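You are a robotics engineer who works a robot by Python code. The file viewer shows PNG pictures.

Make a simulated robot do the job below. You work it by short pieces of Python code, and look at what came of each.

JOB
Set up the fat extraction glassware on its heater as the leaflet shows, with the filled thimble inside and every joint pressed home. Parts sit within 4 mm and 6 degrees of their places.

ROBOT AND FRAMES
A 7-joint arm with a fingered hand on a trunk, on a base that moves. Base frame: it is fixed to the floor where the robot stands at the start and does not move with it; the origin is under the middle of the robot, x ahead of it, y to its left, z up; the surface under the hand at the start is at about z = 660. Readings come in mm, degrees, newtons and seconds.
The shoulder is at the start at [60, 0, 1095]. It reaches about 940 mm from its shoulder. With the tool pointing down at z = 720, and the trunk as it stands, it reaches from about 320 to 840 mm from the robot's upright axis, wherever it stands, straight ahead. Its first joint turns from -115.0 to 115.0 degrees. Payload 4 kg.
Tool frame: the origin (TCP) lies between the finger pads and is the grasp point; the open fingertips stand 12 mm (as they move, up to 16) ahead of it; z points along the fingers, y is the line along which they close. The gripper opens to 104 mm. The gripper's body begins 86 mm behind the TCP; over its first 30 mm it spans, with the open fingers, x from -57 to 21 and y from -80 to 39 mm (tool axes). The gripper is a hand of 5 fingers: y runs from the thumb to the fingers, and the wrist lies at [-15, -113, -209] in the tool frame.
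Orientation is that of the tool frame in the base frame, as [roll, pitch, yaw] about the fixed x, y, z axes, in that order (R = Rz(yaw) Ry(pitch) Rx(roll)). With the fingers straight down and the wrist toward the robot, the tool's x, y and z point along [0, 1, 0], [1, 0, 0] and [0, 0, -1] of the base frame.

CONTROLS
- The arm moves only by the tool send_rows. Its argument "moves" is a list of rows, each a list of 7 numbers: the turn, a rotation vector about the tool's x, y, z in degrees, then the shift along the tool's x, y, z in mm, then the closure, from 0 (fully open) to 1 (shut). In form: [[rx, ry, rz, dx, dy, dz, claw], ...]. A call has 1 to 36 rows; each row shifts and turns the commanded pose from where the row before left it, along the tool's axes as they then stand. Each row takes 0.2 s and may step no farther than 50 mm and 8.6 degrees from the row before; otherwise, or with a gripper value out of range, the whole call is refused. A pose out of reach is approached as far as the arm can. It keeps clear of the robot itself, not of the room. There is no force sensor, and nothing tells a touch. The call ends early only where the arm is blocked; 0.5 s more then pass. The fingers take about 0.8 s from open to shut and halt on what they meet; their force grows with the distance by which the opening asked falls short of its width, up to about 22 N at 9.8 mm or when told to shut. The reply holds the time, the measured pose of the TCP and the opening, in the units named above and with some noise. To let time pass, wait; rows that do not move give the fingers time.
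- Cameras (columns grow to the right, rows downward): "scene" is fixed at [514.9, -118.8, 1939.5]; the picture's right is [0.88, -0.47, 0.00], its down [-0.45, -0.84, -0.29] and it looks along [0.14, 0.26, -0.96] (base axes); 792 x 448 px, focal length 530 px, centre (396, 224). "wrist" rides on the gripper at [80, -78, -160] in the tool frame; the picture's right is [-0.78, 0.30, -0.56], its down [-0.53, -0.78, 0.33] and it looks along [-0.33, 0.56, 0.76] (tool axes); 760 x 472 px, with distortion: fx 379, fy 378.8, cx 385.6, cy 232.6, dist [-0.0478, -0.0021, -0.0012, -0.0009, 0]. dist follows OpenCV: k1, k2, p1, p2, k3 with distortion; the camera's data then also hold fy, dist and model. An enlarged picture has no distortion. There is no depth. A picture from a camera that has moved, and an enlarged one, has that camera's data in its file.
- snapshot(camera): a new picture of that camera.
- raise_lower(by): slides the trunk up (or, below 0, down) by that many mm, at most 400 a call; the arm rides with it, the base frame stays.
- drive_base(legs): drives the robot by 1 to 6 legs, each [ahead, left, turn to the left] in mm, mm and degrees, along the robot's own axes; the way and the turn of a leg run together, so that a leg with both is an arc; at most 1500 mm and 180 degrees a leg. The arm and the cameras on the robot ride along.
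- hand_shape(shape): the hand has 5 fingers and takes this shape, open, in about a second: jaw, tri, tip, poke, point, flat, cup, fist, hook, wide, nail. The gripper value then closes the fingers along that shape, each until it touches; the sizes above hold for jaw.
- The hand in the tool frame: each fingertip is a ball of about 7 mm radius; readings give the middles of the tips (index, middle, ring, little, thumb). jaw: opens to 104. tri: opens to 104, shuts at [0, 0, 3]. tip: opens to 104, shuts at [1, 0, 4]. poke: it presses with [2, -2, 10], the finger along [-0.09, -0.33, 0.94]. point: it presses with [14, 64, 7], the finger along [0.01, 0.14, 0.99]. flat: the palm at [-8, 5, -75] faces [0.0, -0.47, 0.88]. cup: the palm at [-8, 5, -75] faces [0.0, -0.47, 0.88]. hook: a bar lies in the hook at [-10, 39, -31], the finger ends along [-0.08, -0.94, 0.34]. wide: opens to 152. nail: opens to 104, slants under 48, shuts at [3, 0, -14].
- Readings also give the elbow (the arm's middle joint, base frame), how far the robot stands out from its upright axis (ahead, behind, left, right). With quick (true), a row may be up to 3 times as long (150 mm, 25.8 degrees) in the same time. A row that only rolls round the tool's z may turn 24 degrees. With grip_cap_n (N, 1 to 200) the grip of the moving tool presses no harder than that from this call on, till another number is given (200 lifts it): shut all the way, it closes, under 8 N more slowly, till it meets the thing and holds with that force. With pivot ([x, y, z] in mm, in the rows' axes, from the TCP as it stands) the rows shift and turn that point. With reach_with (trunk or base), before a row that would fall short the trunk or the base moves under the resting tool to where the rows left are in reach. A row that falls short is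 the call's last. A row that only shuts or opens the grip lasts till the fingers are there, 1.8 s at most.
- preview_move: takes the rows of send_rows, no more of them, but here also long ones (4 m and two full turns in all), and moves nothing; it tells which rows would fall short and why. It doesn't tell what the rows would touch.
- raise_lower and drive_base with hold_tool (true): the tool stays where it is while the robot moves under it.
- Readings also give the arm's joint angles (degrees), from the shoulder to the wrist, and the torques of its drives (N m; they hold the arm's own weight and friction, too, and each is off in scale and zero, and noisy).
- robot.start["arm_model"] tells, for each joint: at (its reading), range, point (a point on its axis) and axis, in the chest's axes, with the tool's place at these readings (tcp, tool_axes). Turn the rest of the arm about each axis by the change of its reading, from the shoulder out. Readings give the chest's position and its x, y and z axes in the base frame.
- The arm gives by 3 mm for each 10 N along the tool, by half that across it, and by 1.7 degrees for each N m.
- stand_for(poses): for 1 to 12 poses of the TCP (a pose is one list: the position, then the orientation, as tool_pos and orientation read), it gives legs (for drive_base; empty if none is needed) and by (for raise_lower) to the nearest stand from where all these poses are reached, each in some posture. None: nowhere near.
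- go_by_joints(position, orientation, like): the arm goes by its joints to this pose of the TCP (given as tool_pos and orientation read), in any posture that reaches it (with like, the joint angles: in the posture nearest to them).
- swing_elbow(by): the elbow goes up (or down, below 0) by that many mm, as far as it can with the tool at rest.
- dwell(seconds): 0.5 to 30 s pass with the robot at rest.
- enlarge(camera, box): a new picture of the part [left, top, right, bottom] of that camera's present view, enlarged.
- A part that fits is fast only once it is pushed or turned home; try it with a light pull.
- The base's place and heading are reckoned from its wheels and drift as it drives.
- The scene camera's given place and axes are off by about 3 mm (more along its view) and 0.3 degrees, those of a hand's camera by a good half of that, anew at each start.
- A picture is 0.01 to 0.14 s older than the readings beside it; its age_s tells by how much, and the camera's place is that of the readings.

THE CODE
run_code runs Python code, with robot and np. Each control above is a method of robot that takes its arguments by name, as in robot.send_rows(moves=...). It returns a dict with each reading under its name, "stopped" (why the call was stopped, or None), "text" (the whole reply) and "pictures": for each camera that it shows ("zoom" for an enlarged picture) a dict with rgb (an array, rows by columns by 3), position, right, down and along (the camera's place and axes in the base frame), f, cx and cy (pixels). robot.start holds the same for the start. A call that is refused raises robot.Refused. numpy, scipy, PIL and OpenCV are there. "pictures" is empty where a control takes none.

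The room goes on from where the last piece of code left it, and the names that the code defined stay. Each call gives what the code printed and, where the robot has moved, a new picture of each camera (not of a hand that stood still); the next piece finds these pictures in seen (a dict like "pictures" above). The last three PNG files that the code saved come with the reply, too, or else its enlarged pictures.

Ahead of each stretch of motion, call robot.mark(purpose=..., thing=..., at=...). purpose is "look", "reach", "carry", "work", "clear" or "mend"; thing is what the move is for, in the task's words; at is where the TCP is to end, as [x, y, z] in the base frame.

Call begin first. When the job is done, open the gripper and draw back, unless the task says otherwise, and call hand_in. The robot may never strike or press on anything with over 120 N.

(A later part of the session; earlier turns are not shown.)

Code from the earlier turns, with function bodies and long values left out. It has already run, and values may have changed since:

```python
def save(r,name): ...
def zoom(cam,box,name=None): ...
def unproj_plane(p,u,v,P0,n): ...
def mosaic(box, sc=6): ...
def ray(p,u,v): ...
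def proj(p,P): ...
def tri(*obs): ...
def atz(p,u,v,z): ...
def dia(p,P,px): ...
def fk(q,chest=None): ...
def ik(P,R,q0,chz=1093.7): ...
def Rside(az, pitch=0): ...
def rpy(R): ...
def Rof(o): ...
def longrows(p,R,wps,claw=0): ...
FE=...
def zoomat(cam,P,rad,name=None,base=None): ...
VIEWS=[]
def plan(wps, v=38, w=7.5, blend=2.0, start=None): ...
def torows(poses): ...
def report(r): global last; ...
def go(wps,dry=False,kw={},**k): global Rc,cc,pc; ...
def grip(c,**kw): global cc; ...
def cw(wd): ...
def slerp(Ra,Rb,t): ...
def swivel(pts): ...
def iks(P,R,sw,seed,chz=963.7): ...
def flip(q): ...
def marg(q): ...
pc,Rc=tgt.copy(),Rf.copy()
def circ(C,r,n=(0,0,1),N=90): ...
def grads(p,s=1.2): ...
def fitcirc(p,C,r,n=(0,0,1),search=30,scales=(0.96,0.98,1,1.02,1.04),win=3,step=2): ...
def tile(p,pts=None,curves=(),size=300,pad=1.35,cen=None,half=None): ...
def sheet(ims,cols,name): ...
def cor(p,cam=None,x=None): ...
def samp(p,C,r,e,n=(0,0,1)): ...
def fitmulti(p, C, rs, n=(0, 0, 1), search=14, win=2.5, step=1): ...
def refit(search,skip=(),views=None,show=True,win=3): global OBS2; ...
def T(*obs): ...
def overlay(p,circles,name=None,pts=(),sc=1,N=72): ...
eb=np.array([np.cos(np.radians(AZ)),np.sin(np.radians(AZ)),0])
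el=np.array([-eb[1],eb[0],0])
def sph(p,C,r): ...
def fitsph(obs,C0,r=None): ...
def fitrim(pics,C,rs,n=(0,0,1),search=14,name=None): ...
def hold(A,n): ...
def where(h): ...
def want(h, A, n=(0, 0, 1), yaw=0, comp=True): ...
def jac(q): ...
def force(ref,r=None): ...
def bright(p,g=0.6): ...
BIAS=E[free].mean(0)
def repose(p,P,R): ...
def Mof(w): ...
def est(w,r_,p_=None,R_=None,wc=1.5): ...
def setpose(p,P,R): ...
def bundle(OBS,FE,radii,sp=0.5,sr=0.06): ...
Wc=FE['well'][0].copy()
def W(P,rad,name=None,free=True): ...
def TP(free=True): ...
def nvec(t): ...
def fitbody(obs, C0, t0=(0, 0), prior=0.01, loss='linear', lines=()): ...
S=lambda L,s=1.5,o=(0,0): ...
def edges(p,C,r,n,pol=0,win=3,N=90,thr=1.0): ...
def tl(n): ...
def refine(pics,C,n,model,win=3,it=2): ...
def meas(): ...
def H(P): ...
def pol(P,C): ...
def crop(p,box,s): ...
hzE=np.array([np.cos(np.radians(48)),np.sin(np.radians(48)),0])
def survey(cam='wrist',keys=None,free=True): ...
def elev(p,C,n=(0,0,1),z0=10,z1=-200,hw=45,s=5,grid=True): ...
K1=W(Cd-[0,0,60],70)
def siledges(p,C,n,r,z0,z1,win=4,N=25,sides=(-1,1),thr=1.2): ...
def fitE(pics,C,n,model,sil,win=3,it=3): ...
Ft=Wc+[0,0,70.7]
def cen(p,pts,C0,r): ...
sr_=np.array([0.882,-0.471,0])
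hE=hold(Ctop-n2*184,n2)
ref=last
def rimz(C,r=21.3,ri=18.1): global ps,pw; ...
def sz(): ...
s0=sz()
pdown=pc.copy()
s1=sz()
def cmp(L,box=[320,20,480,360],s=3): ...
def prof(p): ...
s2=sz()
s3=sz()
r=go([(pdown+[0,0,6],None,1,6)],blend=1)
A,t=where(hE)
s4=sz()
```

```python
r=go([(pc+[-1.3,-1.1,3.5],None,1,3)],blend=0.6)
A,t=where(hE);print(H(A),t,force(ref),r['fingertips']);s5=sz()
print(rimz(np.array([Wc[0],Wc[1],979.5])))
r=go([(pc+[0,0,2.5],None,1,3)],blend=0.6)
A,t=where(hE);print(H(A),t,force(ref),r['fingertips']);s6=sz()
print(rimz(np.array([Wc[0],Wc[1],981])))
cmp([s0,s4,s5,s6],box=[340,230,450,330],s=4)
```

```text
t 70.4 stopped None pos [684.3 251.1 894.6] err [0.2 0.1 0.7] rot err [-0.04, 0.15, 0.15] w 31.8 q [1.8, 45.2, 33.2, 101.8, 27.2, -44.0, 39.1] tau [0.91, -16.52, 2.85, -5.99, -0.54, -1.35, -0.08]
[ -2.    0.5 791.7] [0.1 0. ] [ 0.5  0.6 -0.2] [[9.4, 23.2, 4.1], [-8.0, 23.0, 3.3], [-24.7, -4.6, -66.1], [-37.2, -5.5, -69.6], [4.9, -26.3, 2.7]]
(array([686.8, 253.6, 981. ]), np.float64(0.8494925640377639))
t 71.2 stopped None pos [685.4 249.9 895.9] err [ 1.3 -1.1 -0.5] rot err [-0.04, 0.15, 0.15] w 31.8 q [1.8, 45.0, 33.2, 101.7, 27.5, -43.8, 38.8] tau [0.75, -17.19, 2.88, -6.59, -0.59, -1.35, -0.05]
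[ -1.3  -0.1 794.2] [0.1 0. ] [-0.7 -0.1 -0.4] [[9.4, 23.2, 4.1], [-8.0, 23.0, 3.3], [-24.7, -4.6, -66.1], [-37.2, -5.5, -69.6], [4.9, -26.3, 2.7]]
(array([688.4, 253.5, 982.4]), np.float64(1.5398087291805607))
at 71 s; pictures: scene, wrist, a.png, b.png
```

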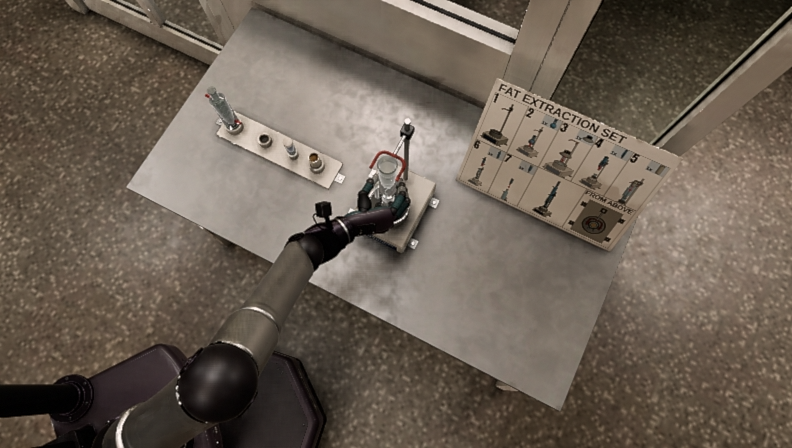

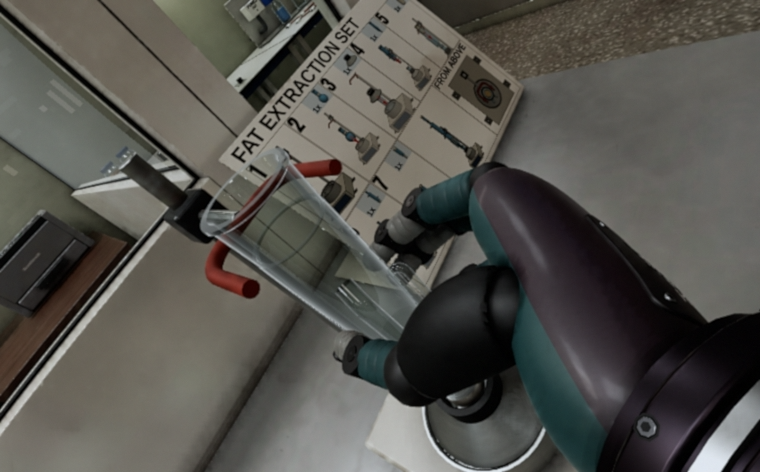

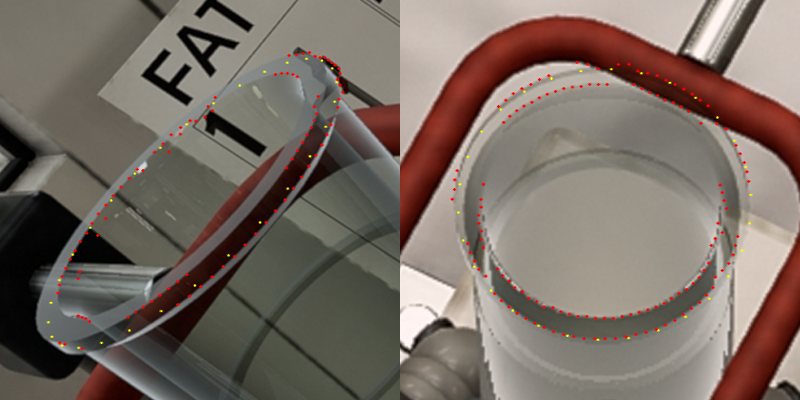

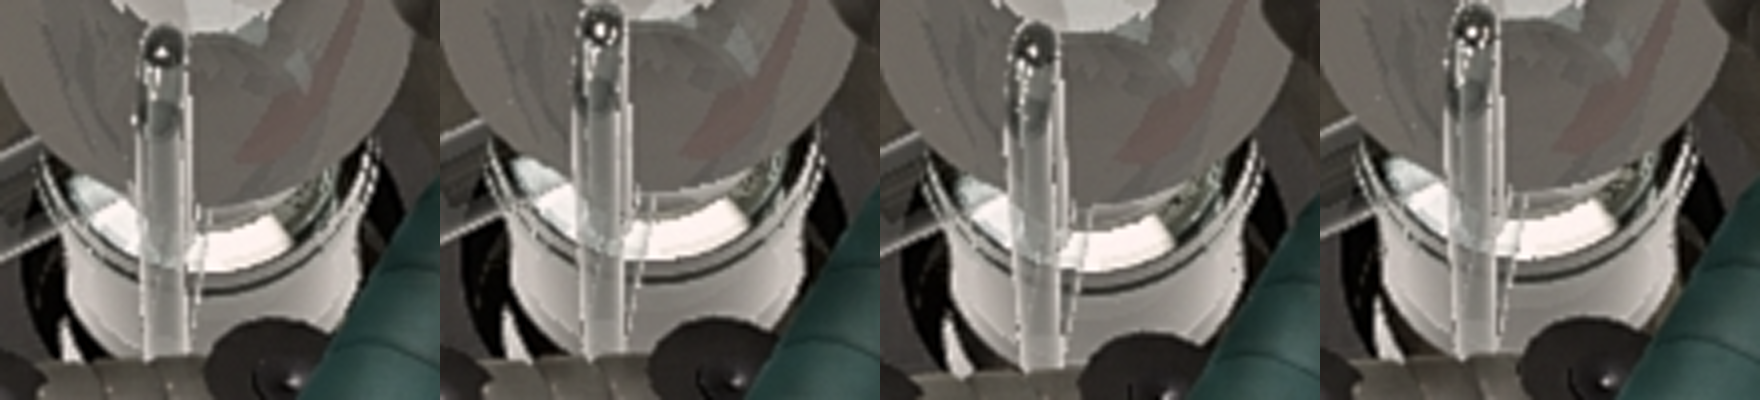

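```python
pn=pc-[0,0,3.0]
r=go([(pc+[0,0,-9],None,1,4)],blend=0.8)
A,t=where(hE);print(H(A),t,force(ref),r['fingertips']);s7=sz()
print(rimz(np.array([Wc[0],Wc[1],980])))
cmp([s0,s5,s6,s7],box=[340,230,450,330],s=4)
```

```text
t 72.2 stopped None pos [686.5 250.1 890.8] err [ 2.4 -0.9  3.4] rot err [-0.01, -0.53, 0.03] w 31.8 q [1.7, 46.1, 33.0, 101.5, 26.3, -44.8, 39.4] tau [0.01, -12.42, 1.66, -3.81, -0.14, -0.18, -0.16]
[  0.4  -1.7 788.8] [-0.5  0. ] [-1.3 -0.8  6.4] [[9.4, 23.2, 4.1], [-8.0, 23.0, 3.3], [-24.7, -4.6, -66.1], [-37.2, -5.5, -69.6], [7.2, -26.5, 3.2]]
(array([689.1, 252.6, 980.2]), np.float64(0.7816877861367102))
at 72 s; pictures: scene, wrist, a.png, b.png
```

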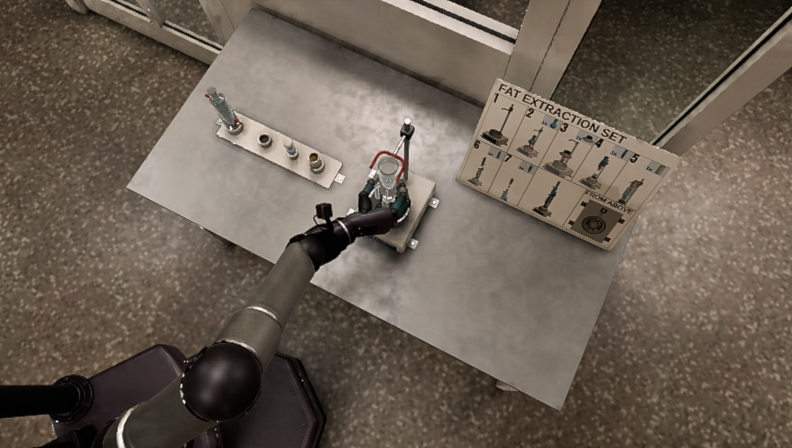

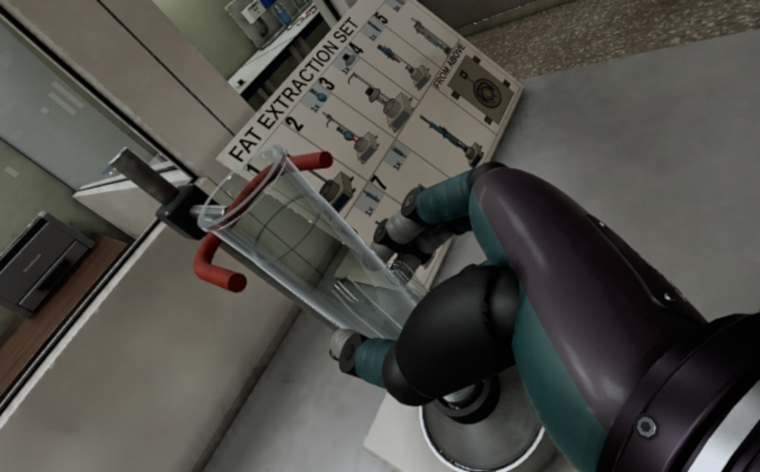

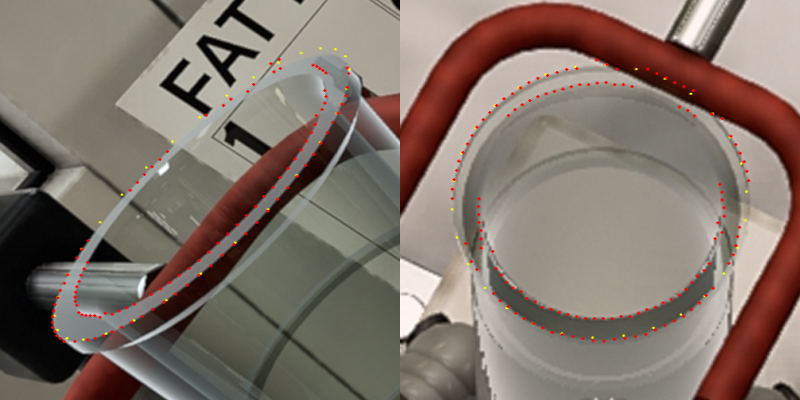

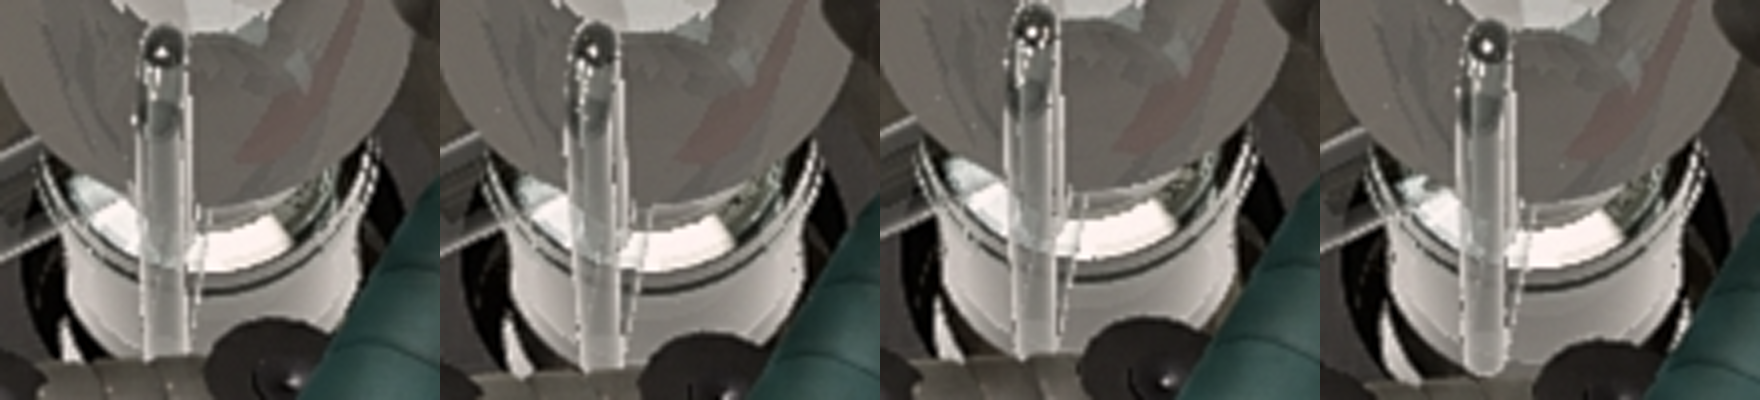

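```python
robot.mark(purpose='clear',thing='extractor',at=list(map(float,pn-eb*75)))
r=go([(pn+[-0.5,0.5,-1],None,1,6)],blend=0.5)
r=grip(cw(62));FREE=True
Th=FE['thim'][0].copy();Rt=Rside(60,70)
Gt=Th-[0,0,7]+Rt@[0,1,-3.5]-BIAS
robot.mark(purpose='reach',thing='thimble',at=list(map(float,Gt)))
p1=pc-hzE*72
r=go([(p1,Rc,cw(62),20),(p1-eb*8+el*110+[0,0,-45],slerp(Rc,Rt,0.45),cw(54),36),(Gt-Rt[:,2]*30+[0,0,15],Rt,cw(48),32)])
FE['etop']=(np.array([Wc[0],Wc[1],980.]),21.3)
v=survey(keys=['thim','tube','well']);vs=survey('scene',keys=['etop','well','thim','tube','cond'])
overlay(W(Th-[0,0,20],45),[FE['thim'],(Th-[0,0,40],13.5)],'a.png')
s8=sz()
overlay(zoomat('scene',Wc+[0,0,120],50),[(Wc,50),FE['etop'],(Ft,16)],'b.png',sc=1.5,N=36);
```

```text
t 73.0 stopped None pos [683.8 251.  891.8] err [ 0.2 -0.5 -0.6] rot err [-0.13, -0.22, 0.11] w 31.8 q [1.6, 45.5, 33.0, 101.8, 26.9, -44.5, 39.1] tau [-0.29, -16.31, 3.0, -5.68, -0.51, -1.02, -0.05]
t 74.6 stopped None pos [684.9 250.9 891.6] err [ 1.3 -0.6 -0.8] rot err [-0.1, -0.05, 0.08] w 62.5 q [1.7, 45.4, 33.1, 101.8, 27.1, -44.3, 39.1] tau [0.58, -15.95, 2.73, -5.32, -0.53, -1.15, -0.09]
[[8.8, 37.6, 3.8], [-7.9, 37.9, 4.4], [-24.8, -6.1, -56.1], [-36.8, -8.0, -61.3], [-0.4, -39.2, 3.1]]
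t 78.1 stopped None pos [575.6 445.8 767.3] err [0.2 0.7 0.6] rot err [0.01, 0.21, -0.13] w 48.6 q [-30.5, 58.8, 32.1, 71.9, 98.0, -55.5, -47.8] tau [-0.09, -18.72, 2.24, -5.47, -0.75, -0.13, -0.03]
at 78 s; pictures: scene, wrist, a.png, b.png
```

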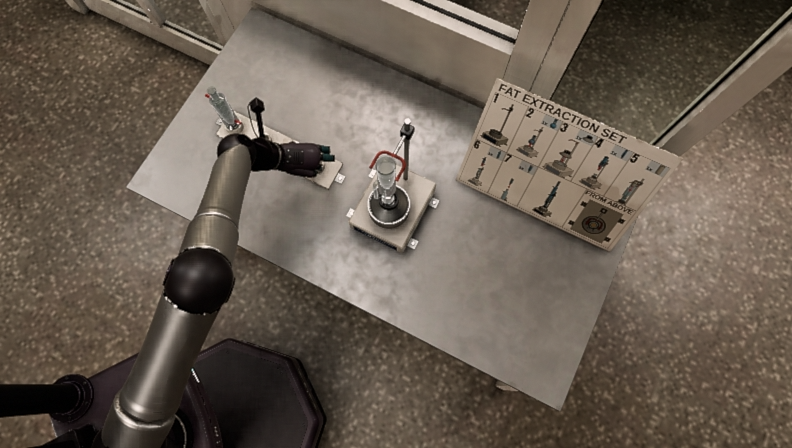

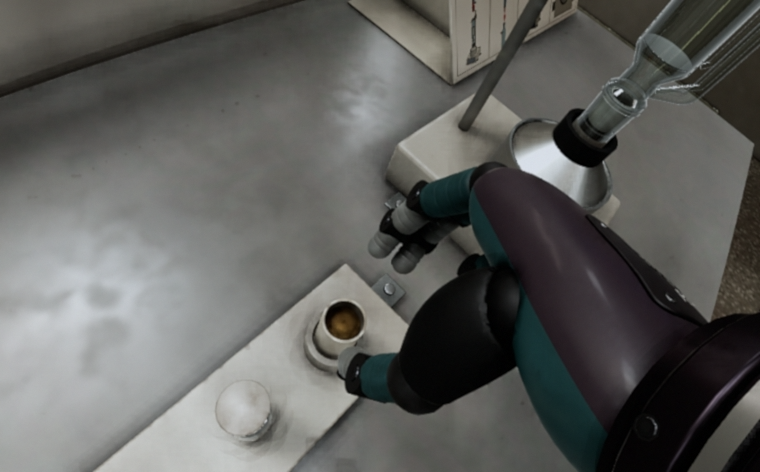

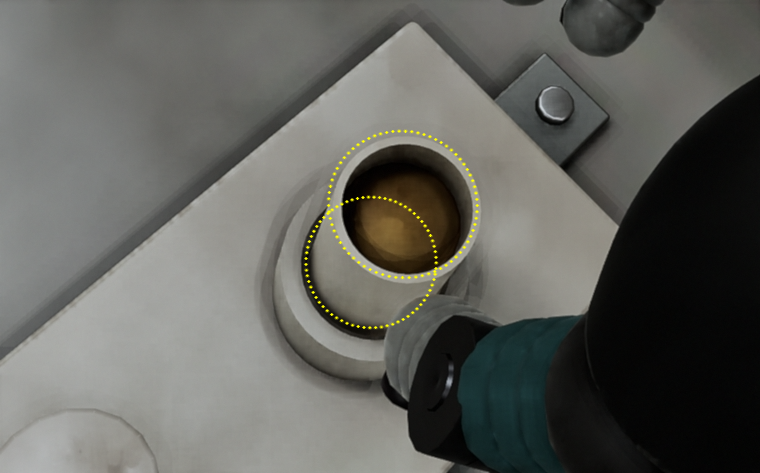

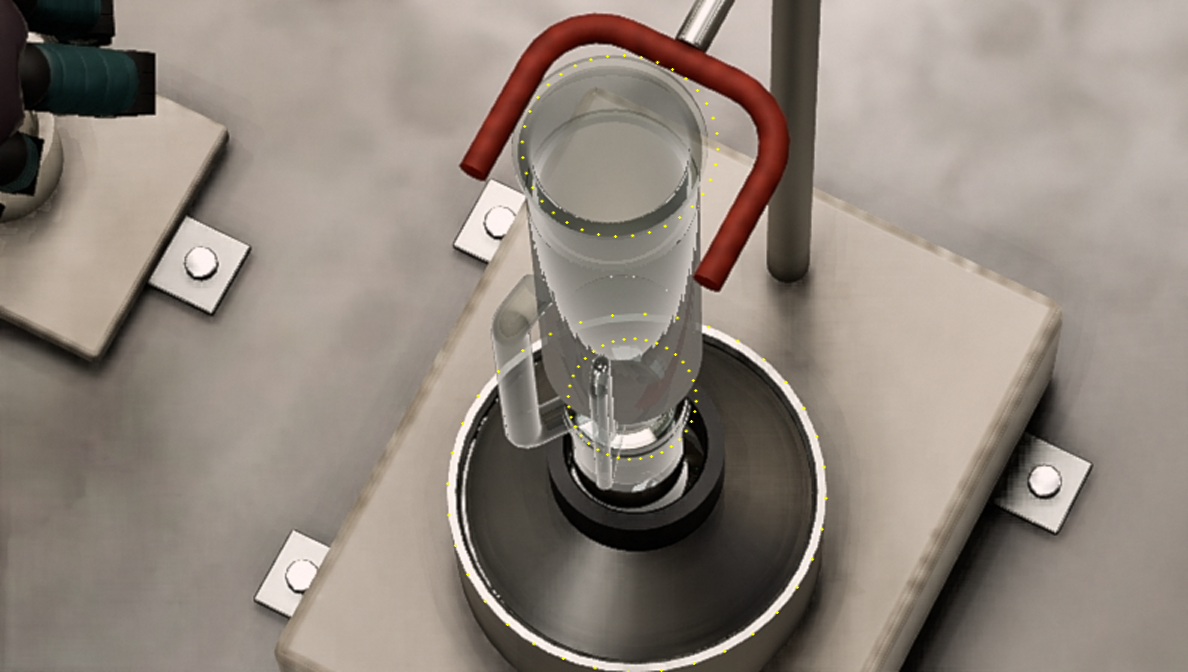

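```python
pj=W(Ft+[0,0,5],45);pj2=W(Ft+[0,0,0],22)
save(np.hstack([elev(bright(pj,.8),Ft,z0=50,z1=-60,hw=40,s=8)]),'a.png')
overlay(bright(pj2,.8),[(Ft,16),(Ft+[0,0,3],14.8)],'b.png',sc=1.5,N=36)
cmp([s0,s8],box=[300,0,480,380],s=3);import shutil;shutil.copy('b.png','c.png')
overlay(bright(pj2,.8),[(Ft,16),(Ft+[0,0,3],14.8)],'b.png',sc=1.5,N=36);
```

```text
at 78 s; pictures: a.png, c.png, b.png
```

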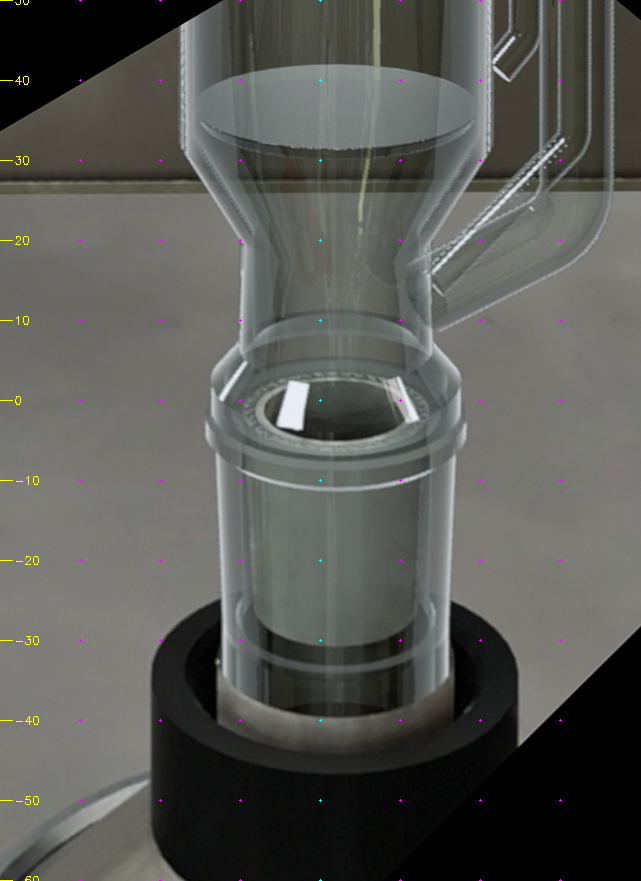

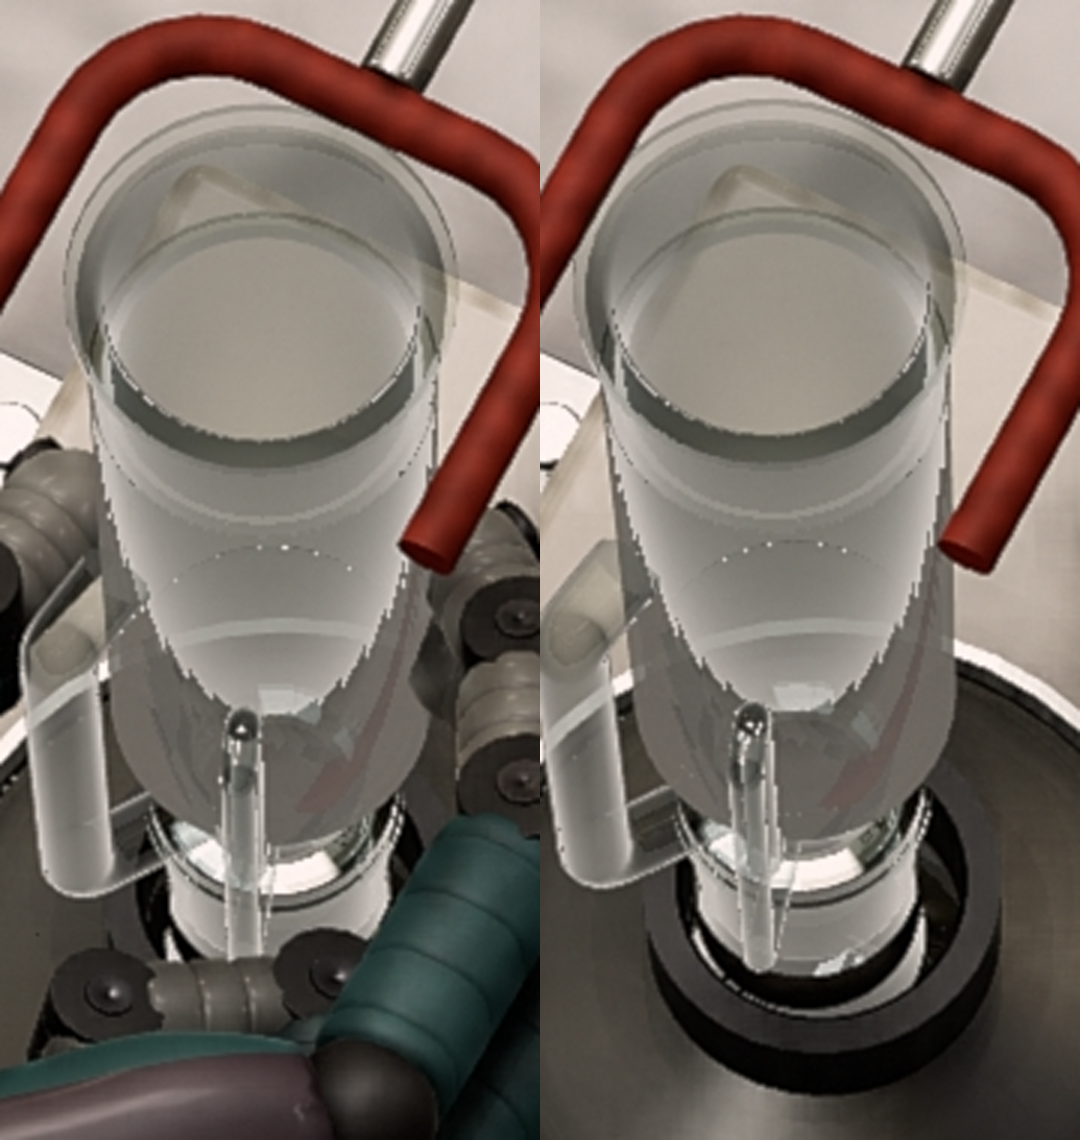

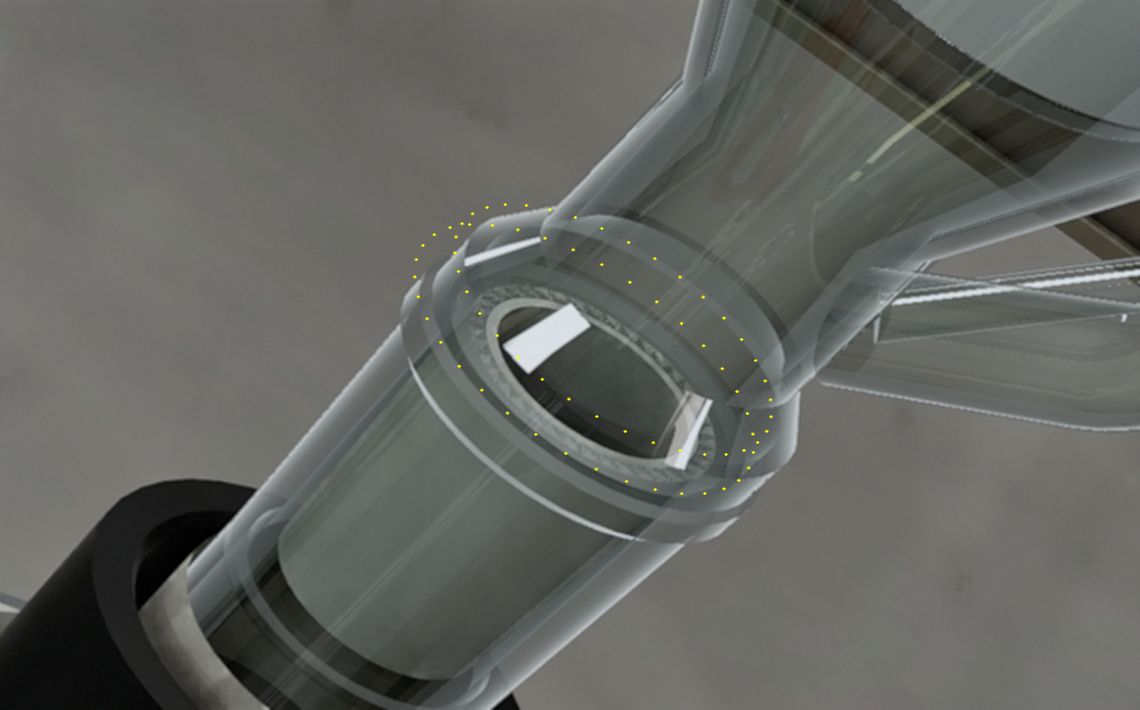

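```python
x_,e=fitrim([v['thim'],VIEWS[2]['thim'],VIEWS[4]['thim'],VIEWS[5]['thim']],Th,[(13.5,-1),(11.87,1)],search=14);print(x_,e)
Gt=(x_+Th)/2-[0,0,7]+Rt@[0,1,-3.5]-BIAS
r=go([(Gt-Rt[:,2]*6+[0,0,6],Rt,cw(46),18),(Gt,Rt,cw(44),8)],blend=1.5)
overlay(W(Th-[0,0,10],40),[FE['thim']],'a.png')
r=grip(1.0,grip_cap_n=7)
overlay(W(Th-[0,0,10],40),[FE['thim']],'b.png');
```

```text
[580.1 454.1 728.2] 1.1191430859564788
t 79.5 stopped None pos [579.5 453.6 725.8] err [-0.5 -0.1  1.9] rot err [0.19, 0.33, 0.04] w 44.2 q [-32.2, 64.1, 30.4, 69.0, 95.2, -53.9, -44.9] tau [0.12, -19.33, 2.37, -6.12, -0.68, -0.4, -0.02]
t 81.3 stopped None pos [579.3 453.5 725.7] err [-0.7 -0.2  1.8] rot err [0.23, 0.19, 0.0] w 19.7 q [-32.2, 64.1, 30.4, 69.0, 95.3, -53.9, -44.9] tau [0.3, -19.37, 2.44, -5.74, -0.69, -0.31, -0.04]
[[10.1, 14.7, 4.4], [-8.8, 15.0, 3.9], [-24.7, -7.0, -60.0], [-36.0, -7.9, -66.1], [-0.2, -21.4, 2.3]]
at 81 s; pictures: scene, wrist, a.png, b.png
```

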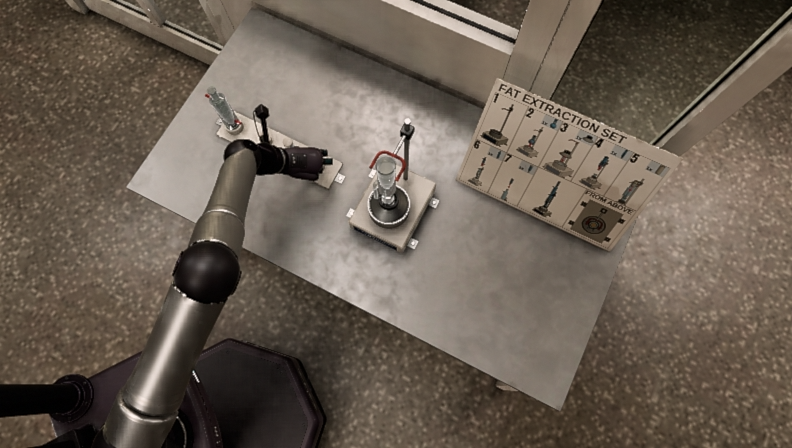

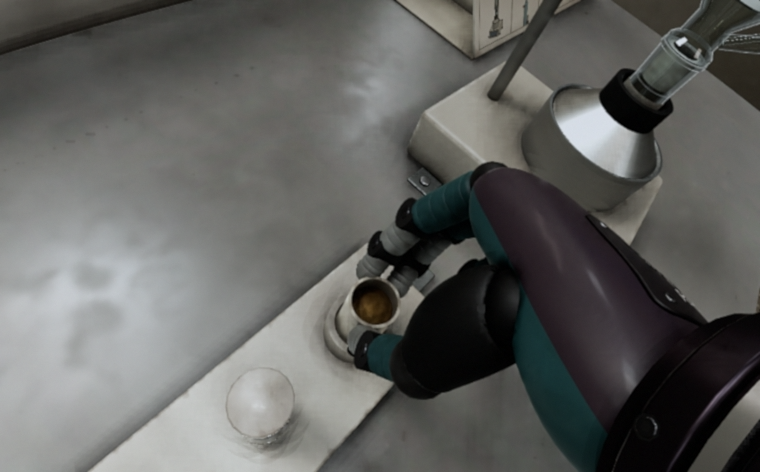

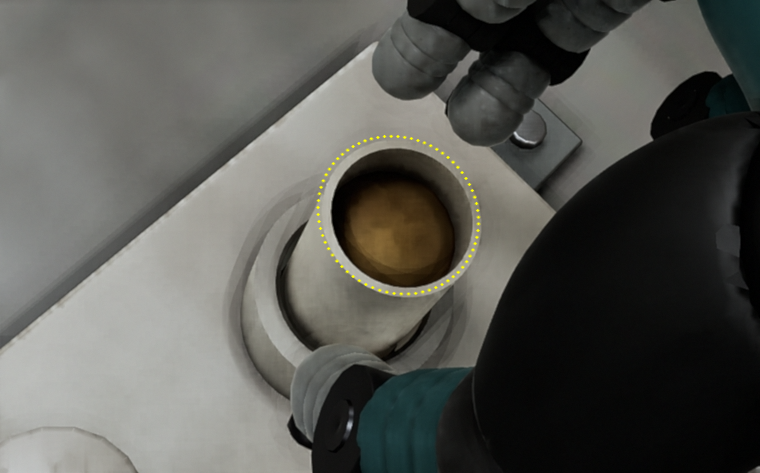

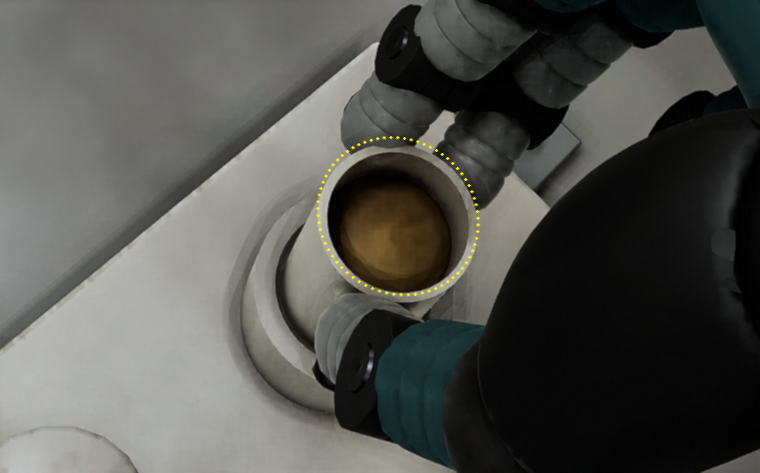

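```python
Ec=np.array([Wc[0],Wc[1],980.])-sr_*2.1
offT=Gt-Th
hovT=Ec+[0,0,72]+offT
robot.mark(purpose='carry',thing='thimble',at=list(map(float,Ec+[0,0,17]+offT)))
r=go([(Gt+[0,0,30],Rt,1,14),(Gt+[0,0,90],Rt,1,30),(hovT+el*120-eb*10+[0,0,-25],Rt,1,36),(hovT+el*50+[0,0,6],Rt,1,30),(hovT,Rt,1,18)])
print(r['fingertips'])
C=Ec+[0,0,72]
pw=W(C-[0,0,30],50);ps=zoomat('scene',C-[0,0,40],50)
cs=[(C,13.5),(C-[0,0,55],13.5),(Ec,21.3),(Ec,18.1)]
overlay(pw,cs,'a.png',sc=1.5,N=48);overlay(ps,cs,'b.png',sc=1.5,N=48);
```

```text
t 85.5 stopped None pos [ 686.3  253.1 1048.4] err [ 2.5 -0.6 -0.1] rot err [0.23, 0.19, 0.0] w 18.6 q [-1.5, 38.4, 46.4, 60.8, 121.1, -63.2, -94.7] tau [0.74, -16.52, 2.92, -7.47, -0.54, 0.64, -0.1]
[[8.2, 15.4, 4.4], [-8.8, 15.0, 3.9], [-24.9, -4.5, -66.5], [-36.8, -5.4, -69.9], [-0.3, -20.4, 2.7]]
at 86 s; pictures: scene, wrist, a.png, b.png
```

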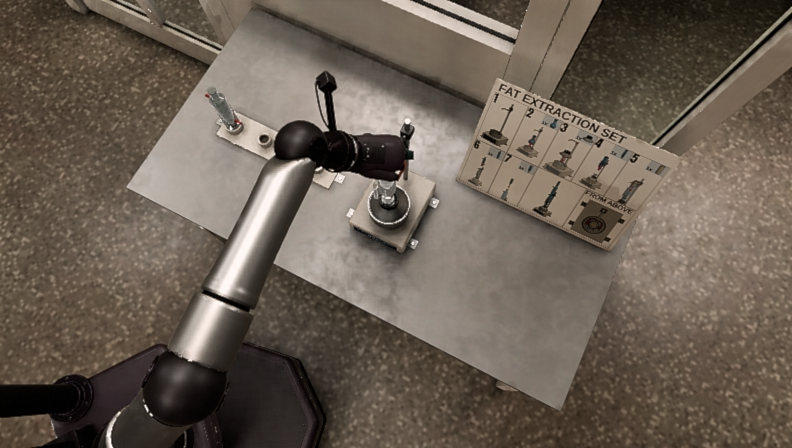

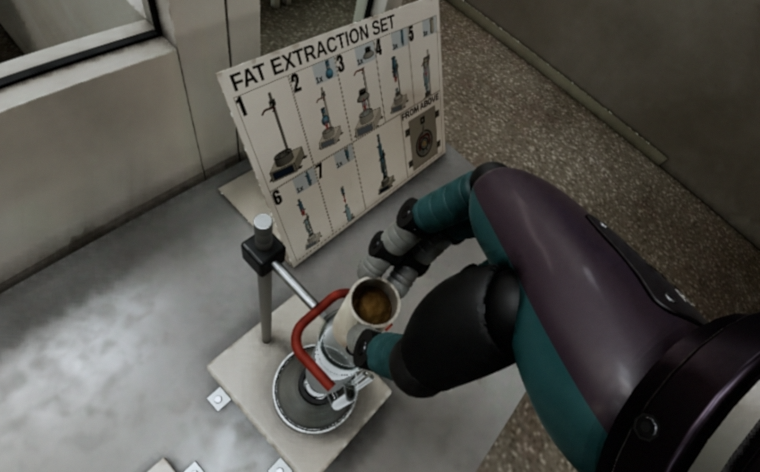

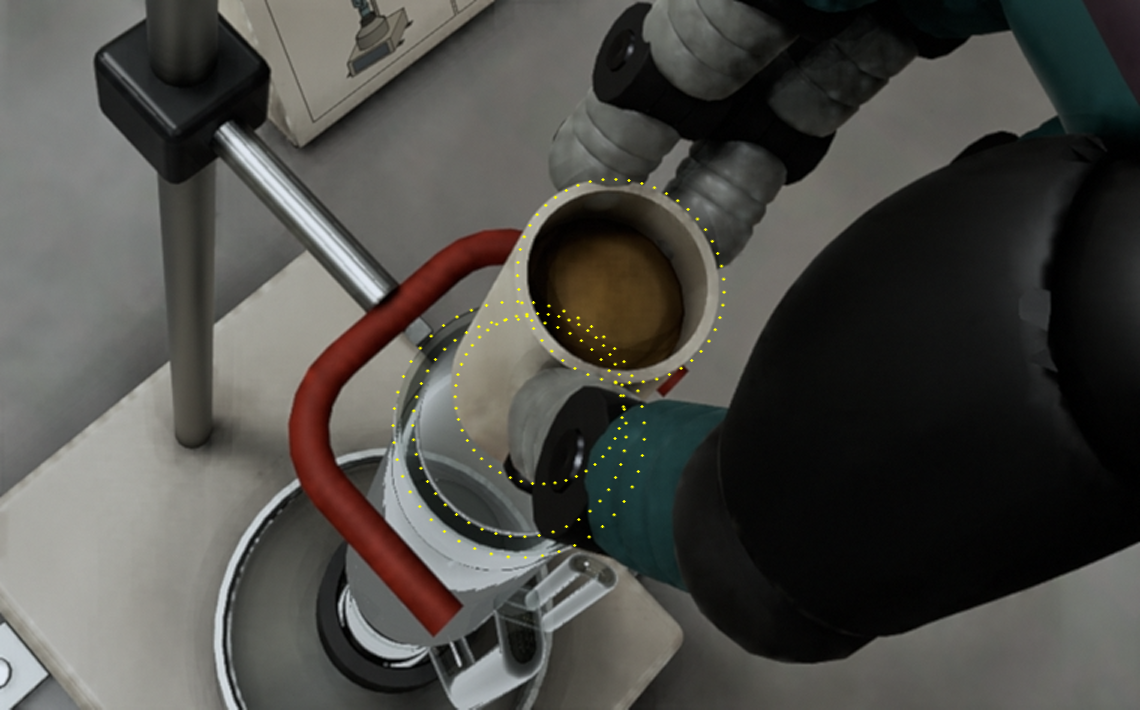

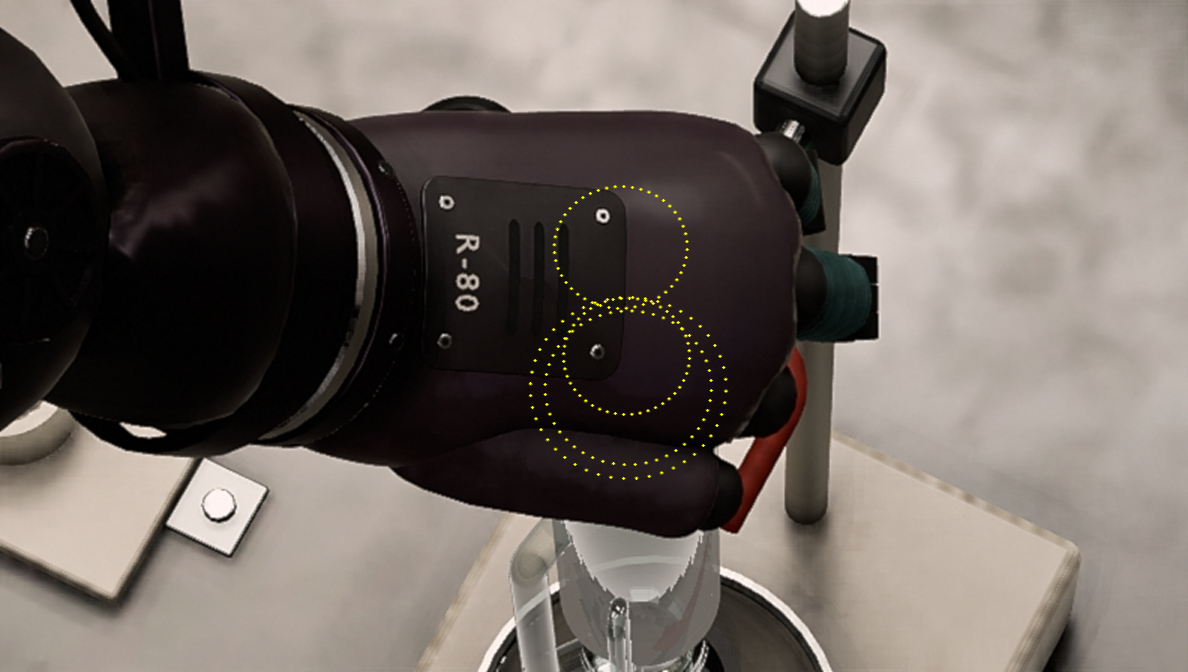

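```python
ref=last
r=go([(pc+[0,0,-20],None,1,10),(pc+[0,0,-53],None,1,10)],blend=1.5)
print(force(ref),r['fingertips'])
P,R=TP();print([ (P+R@np.array(f))[2].round(1) for f in r['fingertips']])
C=Ec+[0,0,19]
pw=W(C-[0,0,20],50)
cs=[(C,13.5),(Ec,21.3),(Ec,18.1)]
overlay(pw,cs,'a.png',sc=1.5,N=48);
```

```text
t 87.5 stopped None pos [685.6 253.7 995.5] err [ 1.8 -0.  -0. ] rot err [0.23, 0.19, 0.0] w 18.6 q [-0.9, 39.8, 44.7, 67.6, 117.8, -57.2, -88.6] tau [0.91, -16.79, 2.9, -7.19, -0.6, 0.56, -0.02]
[ 0.2  0.3 -0.2] [[8.2, 15.4, 4.4], [-8.8, 15.0, 3.9], [-24.9, -4.5, -66.5], [-36.8, -5.4, -69.9], [-0.3, -20.4, 2.7]]
[np.float64(994.3), np.float64(988.9), np.float64(1049.6), np.float64(1048.7), np.float64(993.0)]
at 87 s; pictures: scene, wrist, a.png
```

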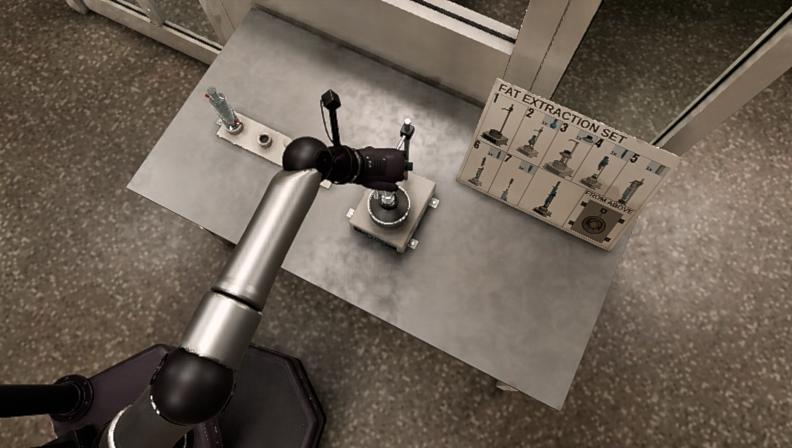

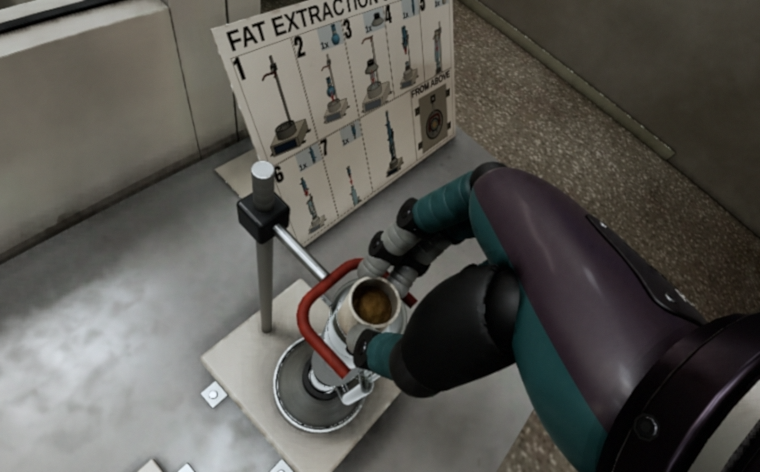

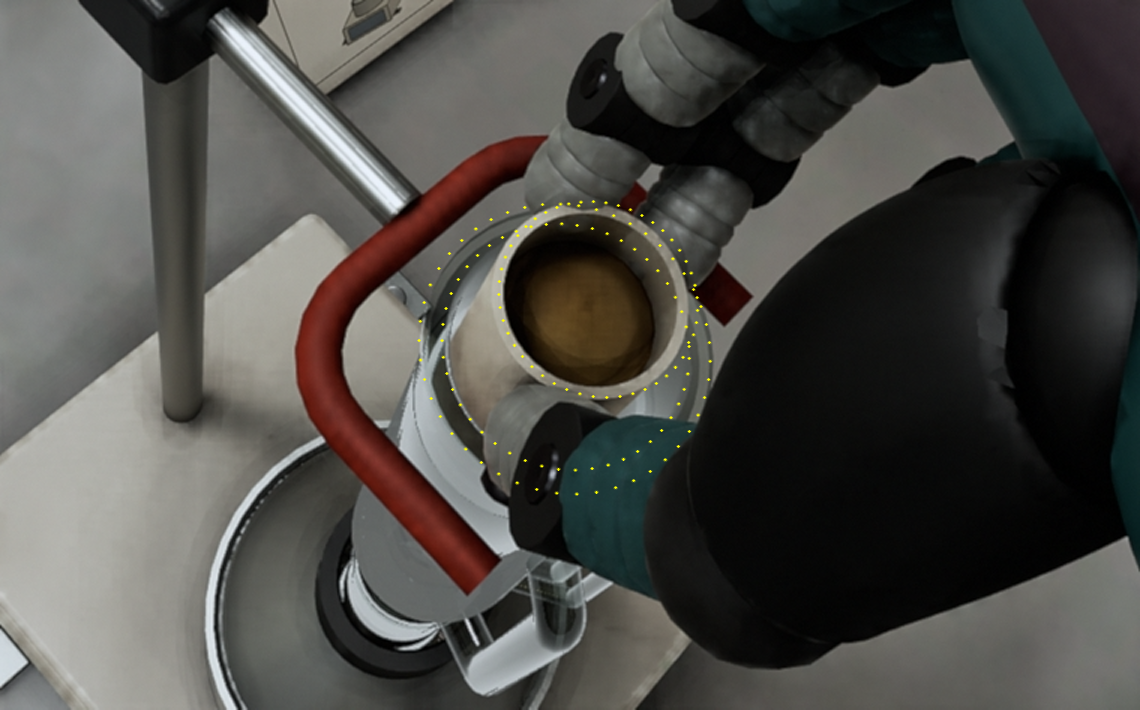

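```python
robot.mark(purpose='clear',thing='thimble',at=list(map(float,pc+[0,0,25])))
r=grip(cw(38))
C=Ec+[0,0,-60]
pw=W(Ec-[0,0,50],50)
overlay(bright(pw,.8),[(C,13.5),(Ec,21.3)],'a.png',sc=1.5,N=48);
```

```text
t 89.1 stopped None pos [685.4 253.6 995.9] err [ 1.6 -0.1  0.4] rot err [0.23, 0.19, 0.0] w 36.3 q [-0.8, 39.8, 44.7, 67.6, 117.8, -57.2, -88.6] tau [0.49, -16.29, 2.83, -7.31, -0.58, 0.46, -0.07]
[[8.3, 25.8, 4.7], [-9.1, 26.4, 3.7], [-24.6, -6.2, -55.6], [-35.7, -8.2, -61.9], [-0.6, -27.9, 2.5]]
at 89 s; pictures: scene, wrist, a.png
```

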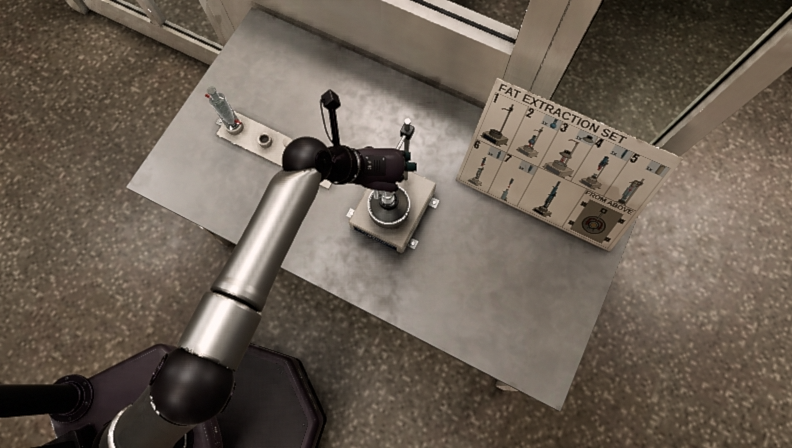

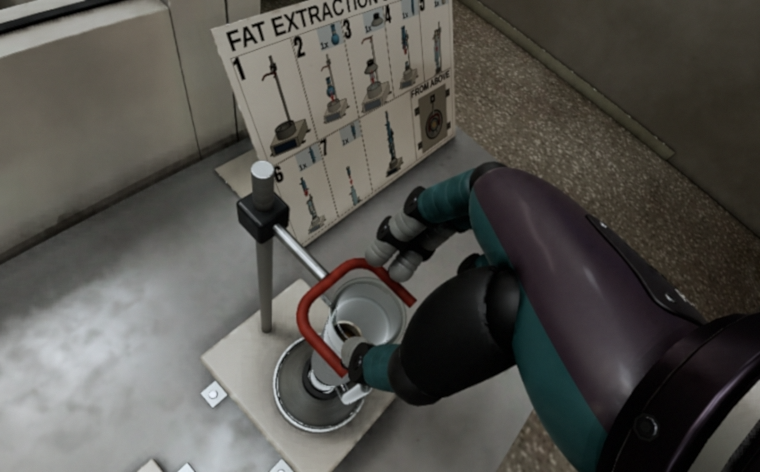

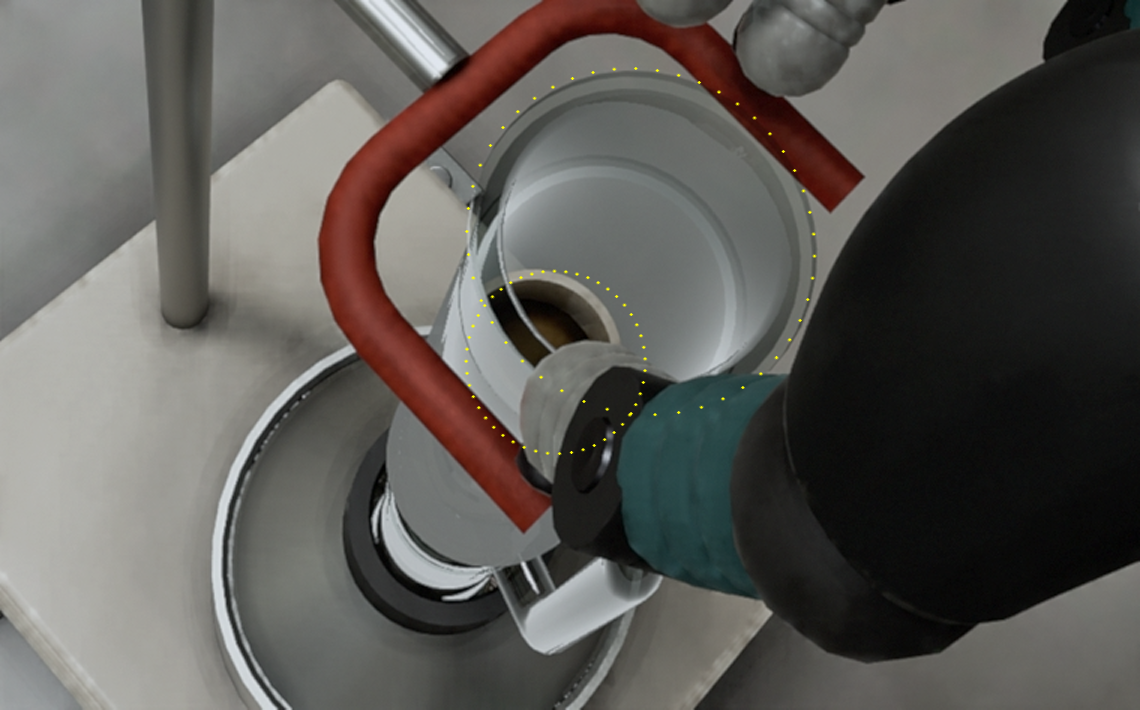

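```python
Rk=Rside(55,20);hzK=np.array([np.cos(np.radians(55)),np.sin(np.radians(55)),0])
Cd=FE['cond'][0].copy()
Gk=np.array([Cd[0],Cd[1],764.])+Rk@[0,1,-2.5]-BIAS
preK=Gk-hzK*70+[0,0,14]
robot.mark(purpose='reach',thing='condenser',at=list(map(float,Gk)))
p1=pc+[0,0,25]-eb*12
wps=[(p1,Rc,cw(42),18),(p1-eb*45+el*110+[0,0,-15],slerp(Rc,Rk,0.35),cw(52),36),(preK,Rk,cw(64),38)]
r=go(wps,kw={'grip_cap_n':200})
if r:
    v=survey(keys=['cond','tube','etop','well']);vs=survey('scene',keys=['etop','well','tube','cond'])
    K3=W(Cd-[0,0,90],105);K4=zoom('scene',[180,80,312,154])
    overlay(K3,[FE['cond']],'a.png',sc=1.5)
    save(np.hstack([elev(bright(K3,.8),Cd),elev(bright(K4,.9),Cd),elev(bright(K1,.8),Cd)]),'b.png')
    overlay(zoomat('scene',Wc+[0,0,120],50),[(Wc,50),FE['etop'],(Ft,16)],'c.png',sc=1.5,N=36);
```

```text
t 93.1 stopped None pos [396.3 598.6 780.8] err [ 2.  -0.4  2.1] rot err [-0.16, -0.06, -0.18] w 65.6 q [-55.1, 68.0, 31.5, 82.2, 54.4, -77.4, 33.5] tau [0.21, -18.54, 2.35, -4.72, -0.71, -1.17, -0.12]
at 93 s; pictures: scene, wrist, a.png, b.png, c.png
```

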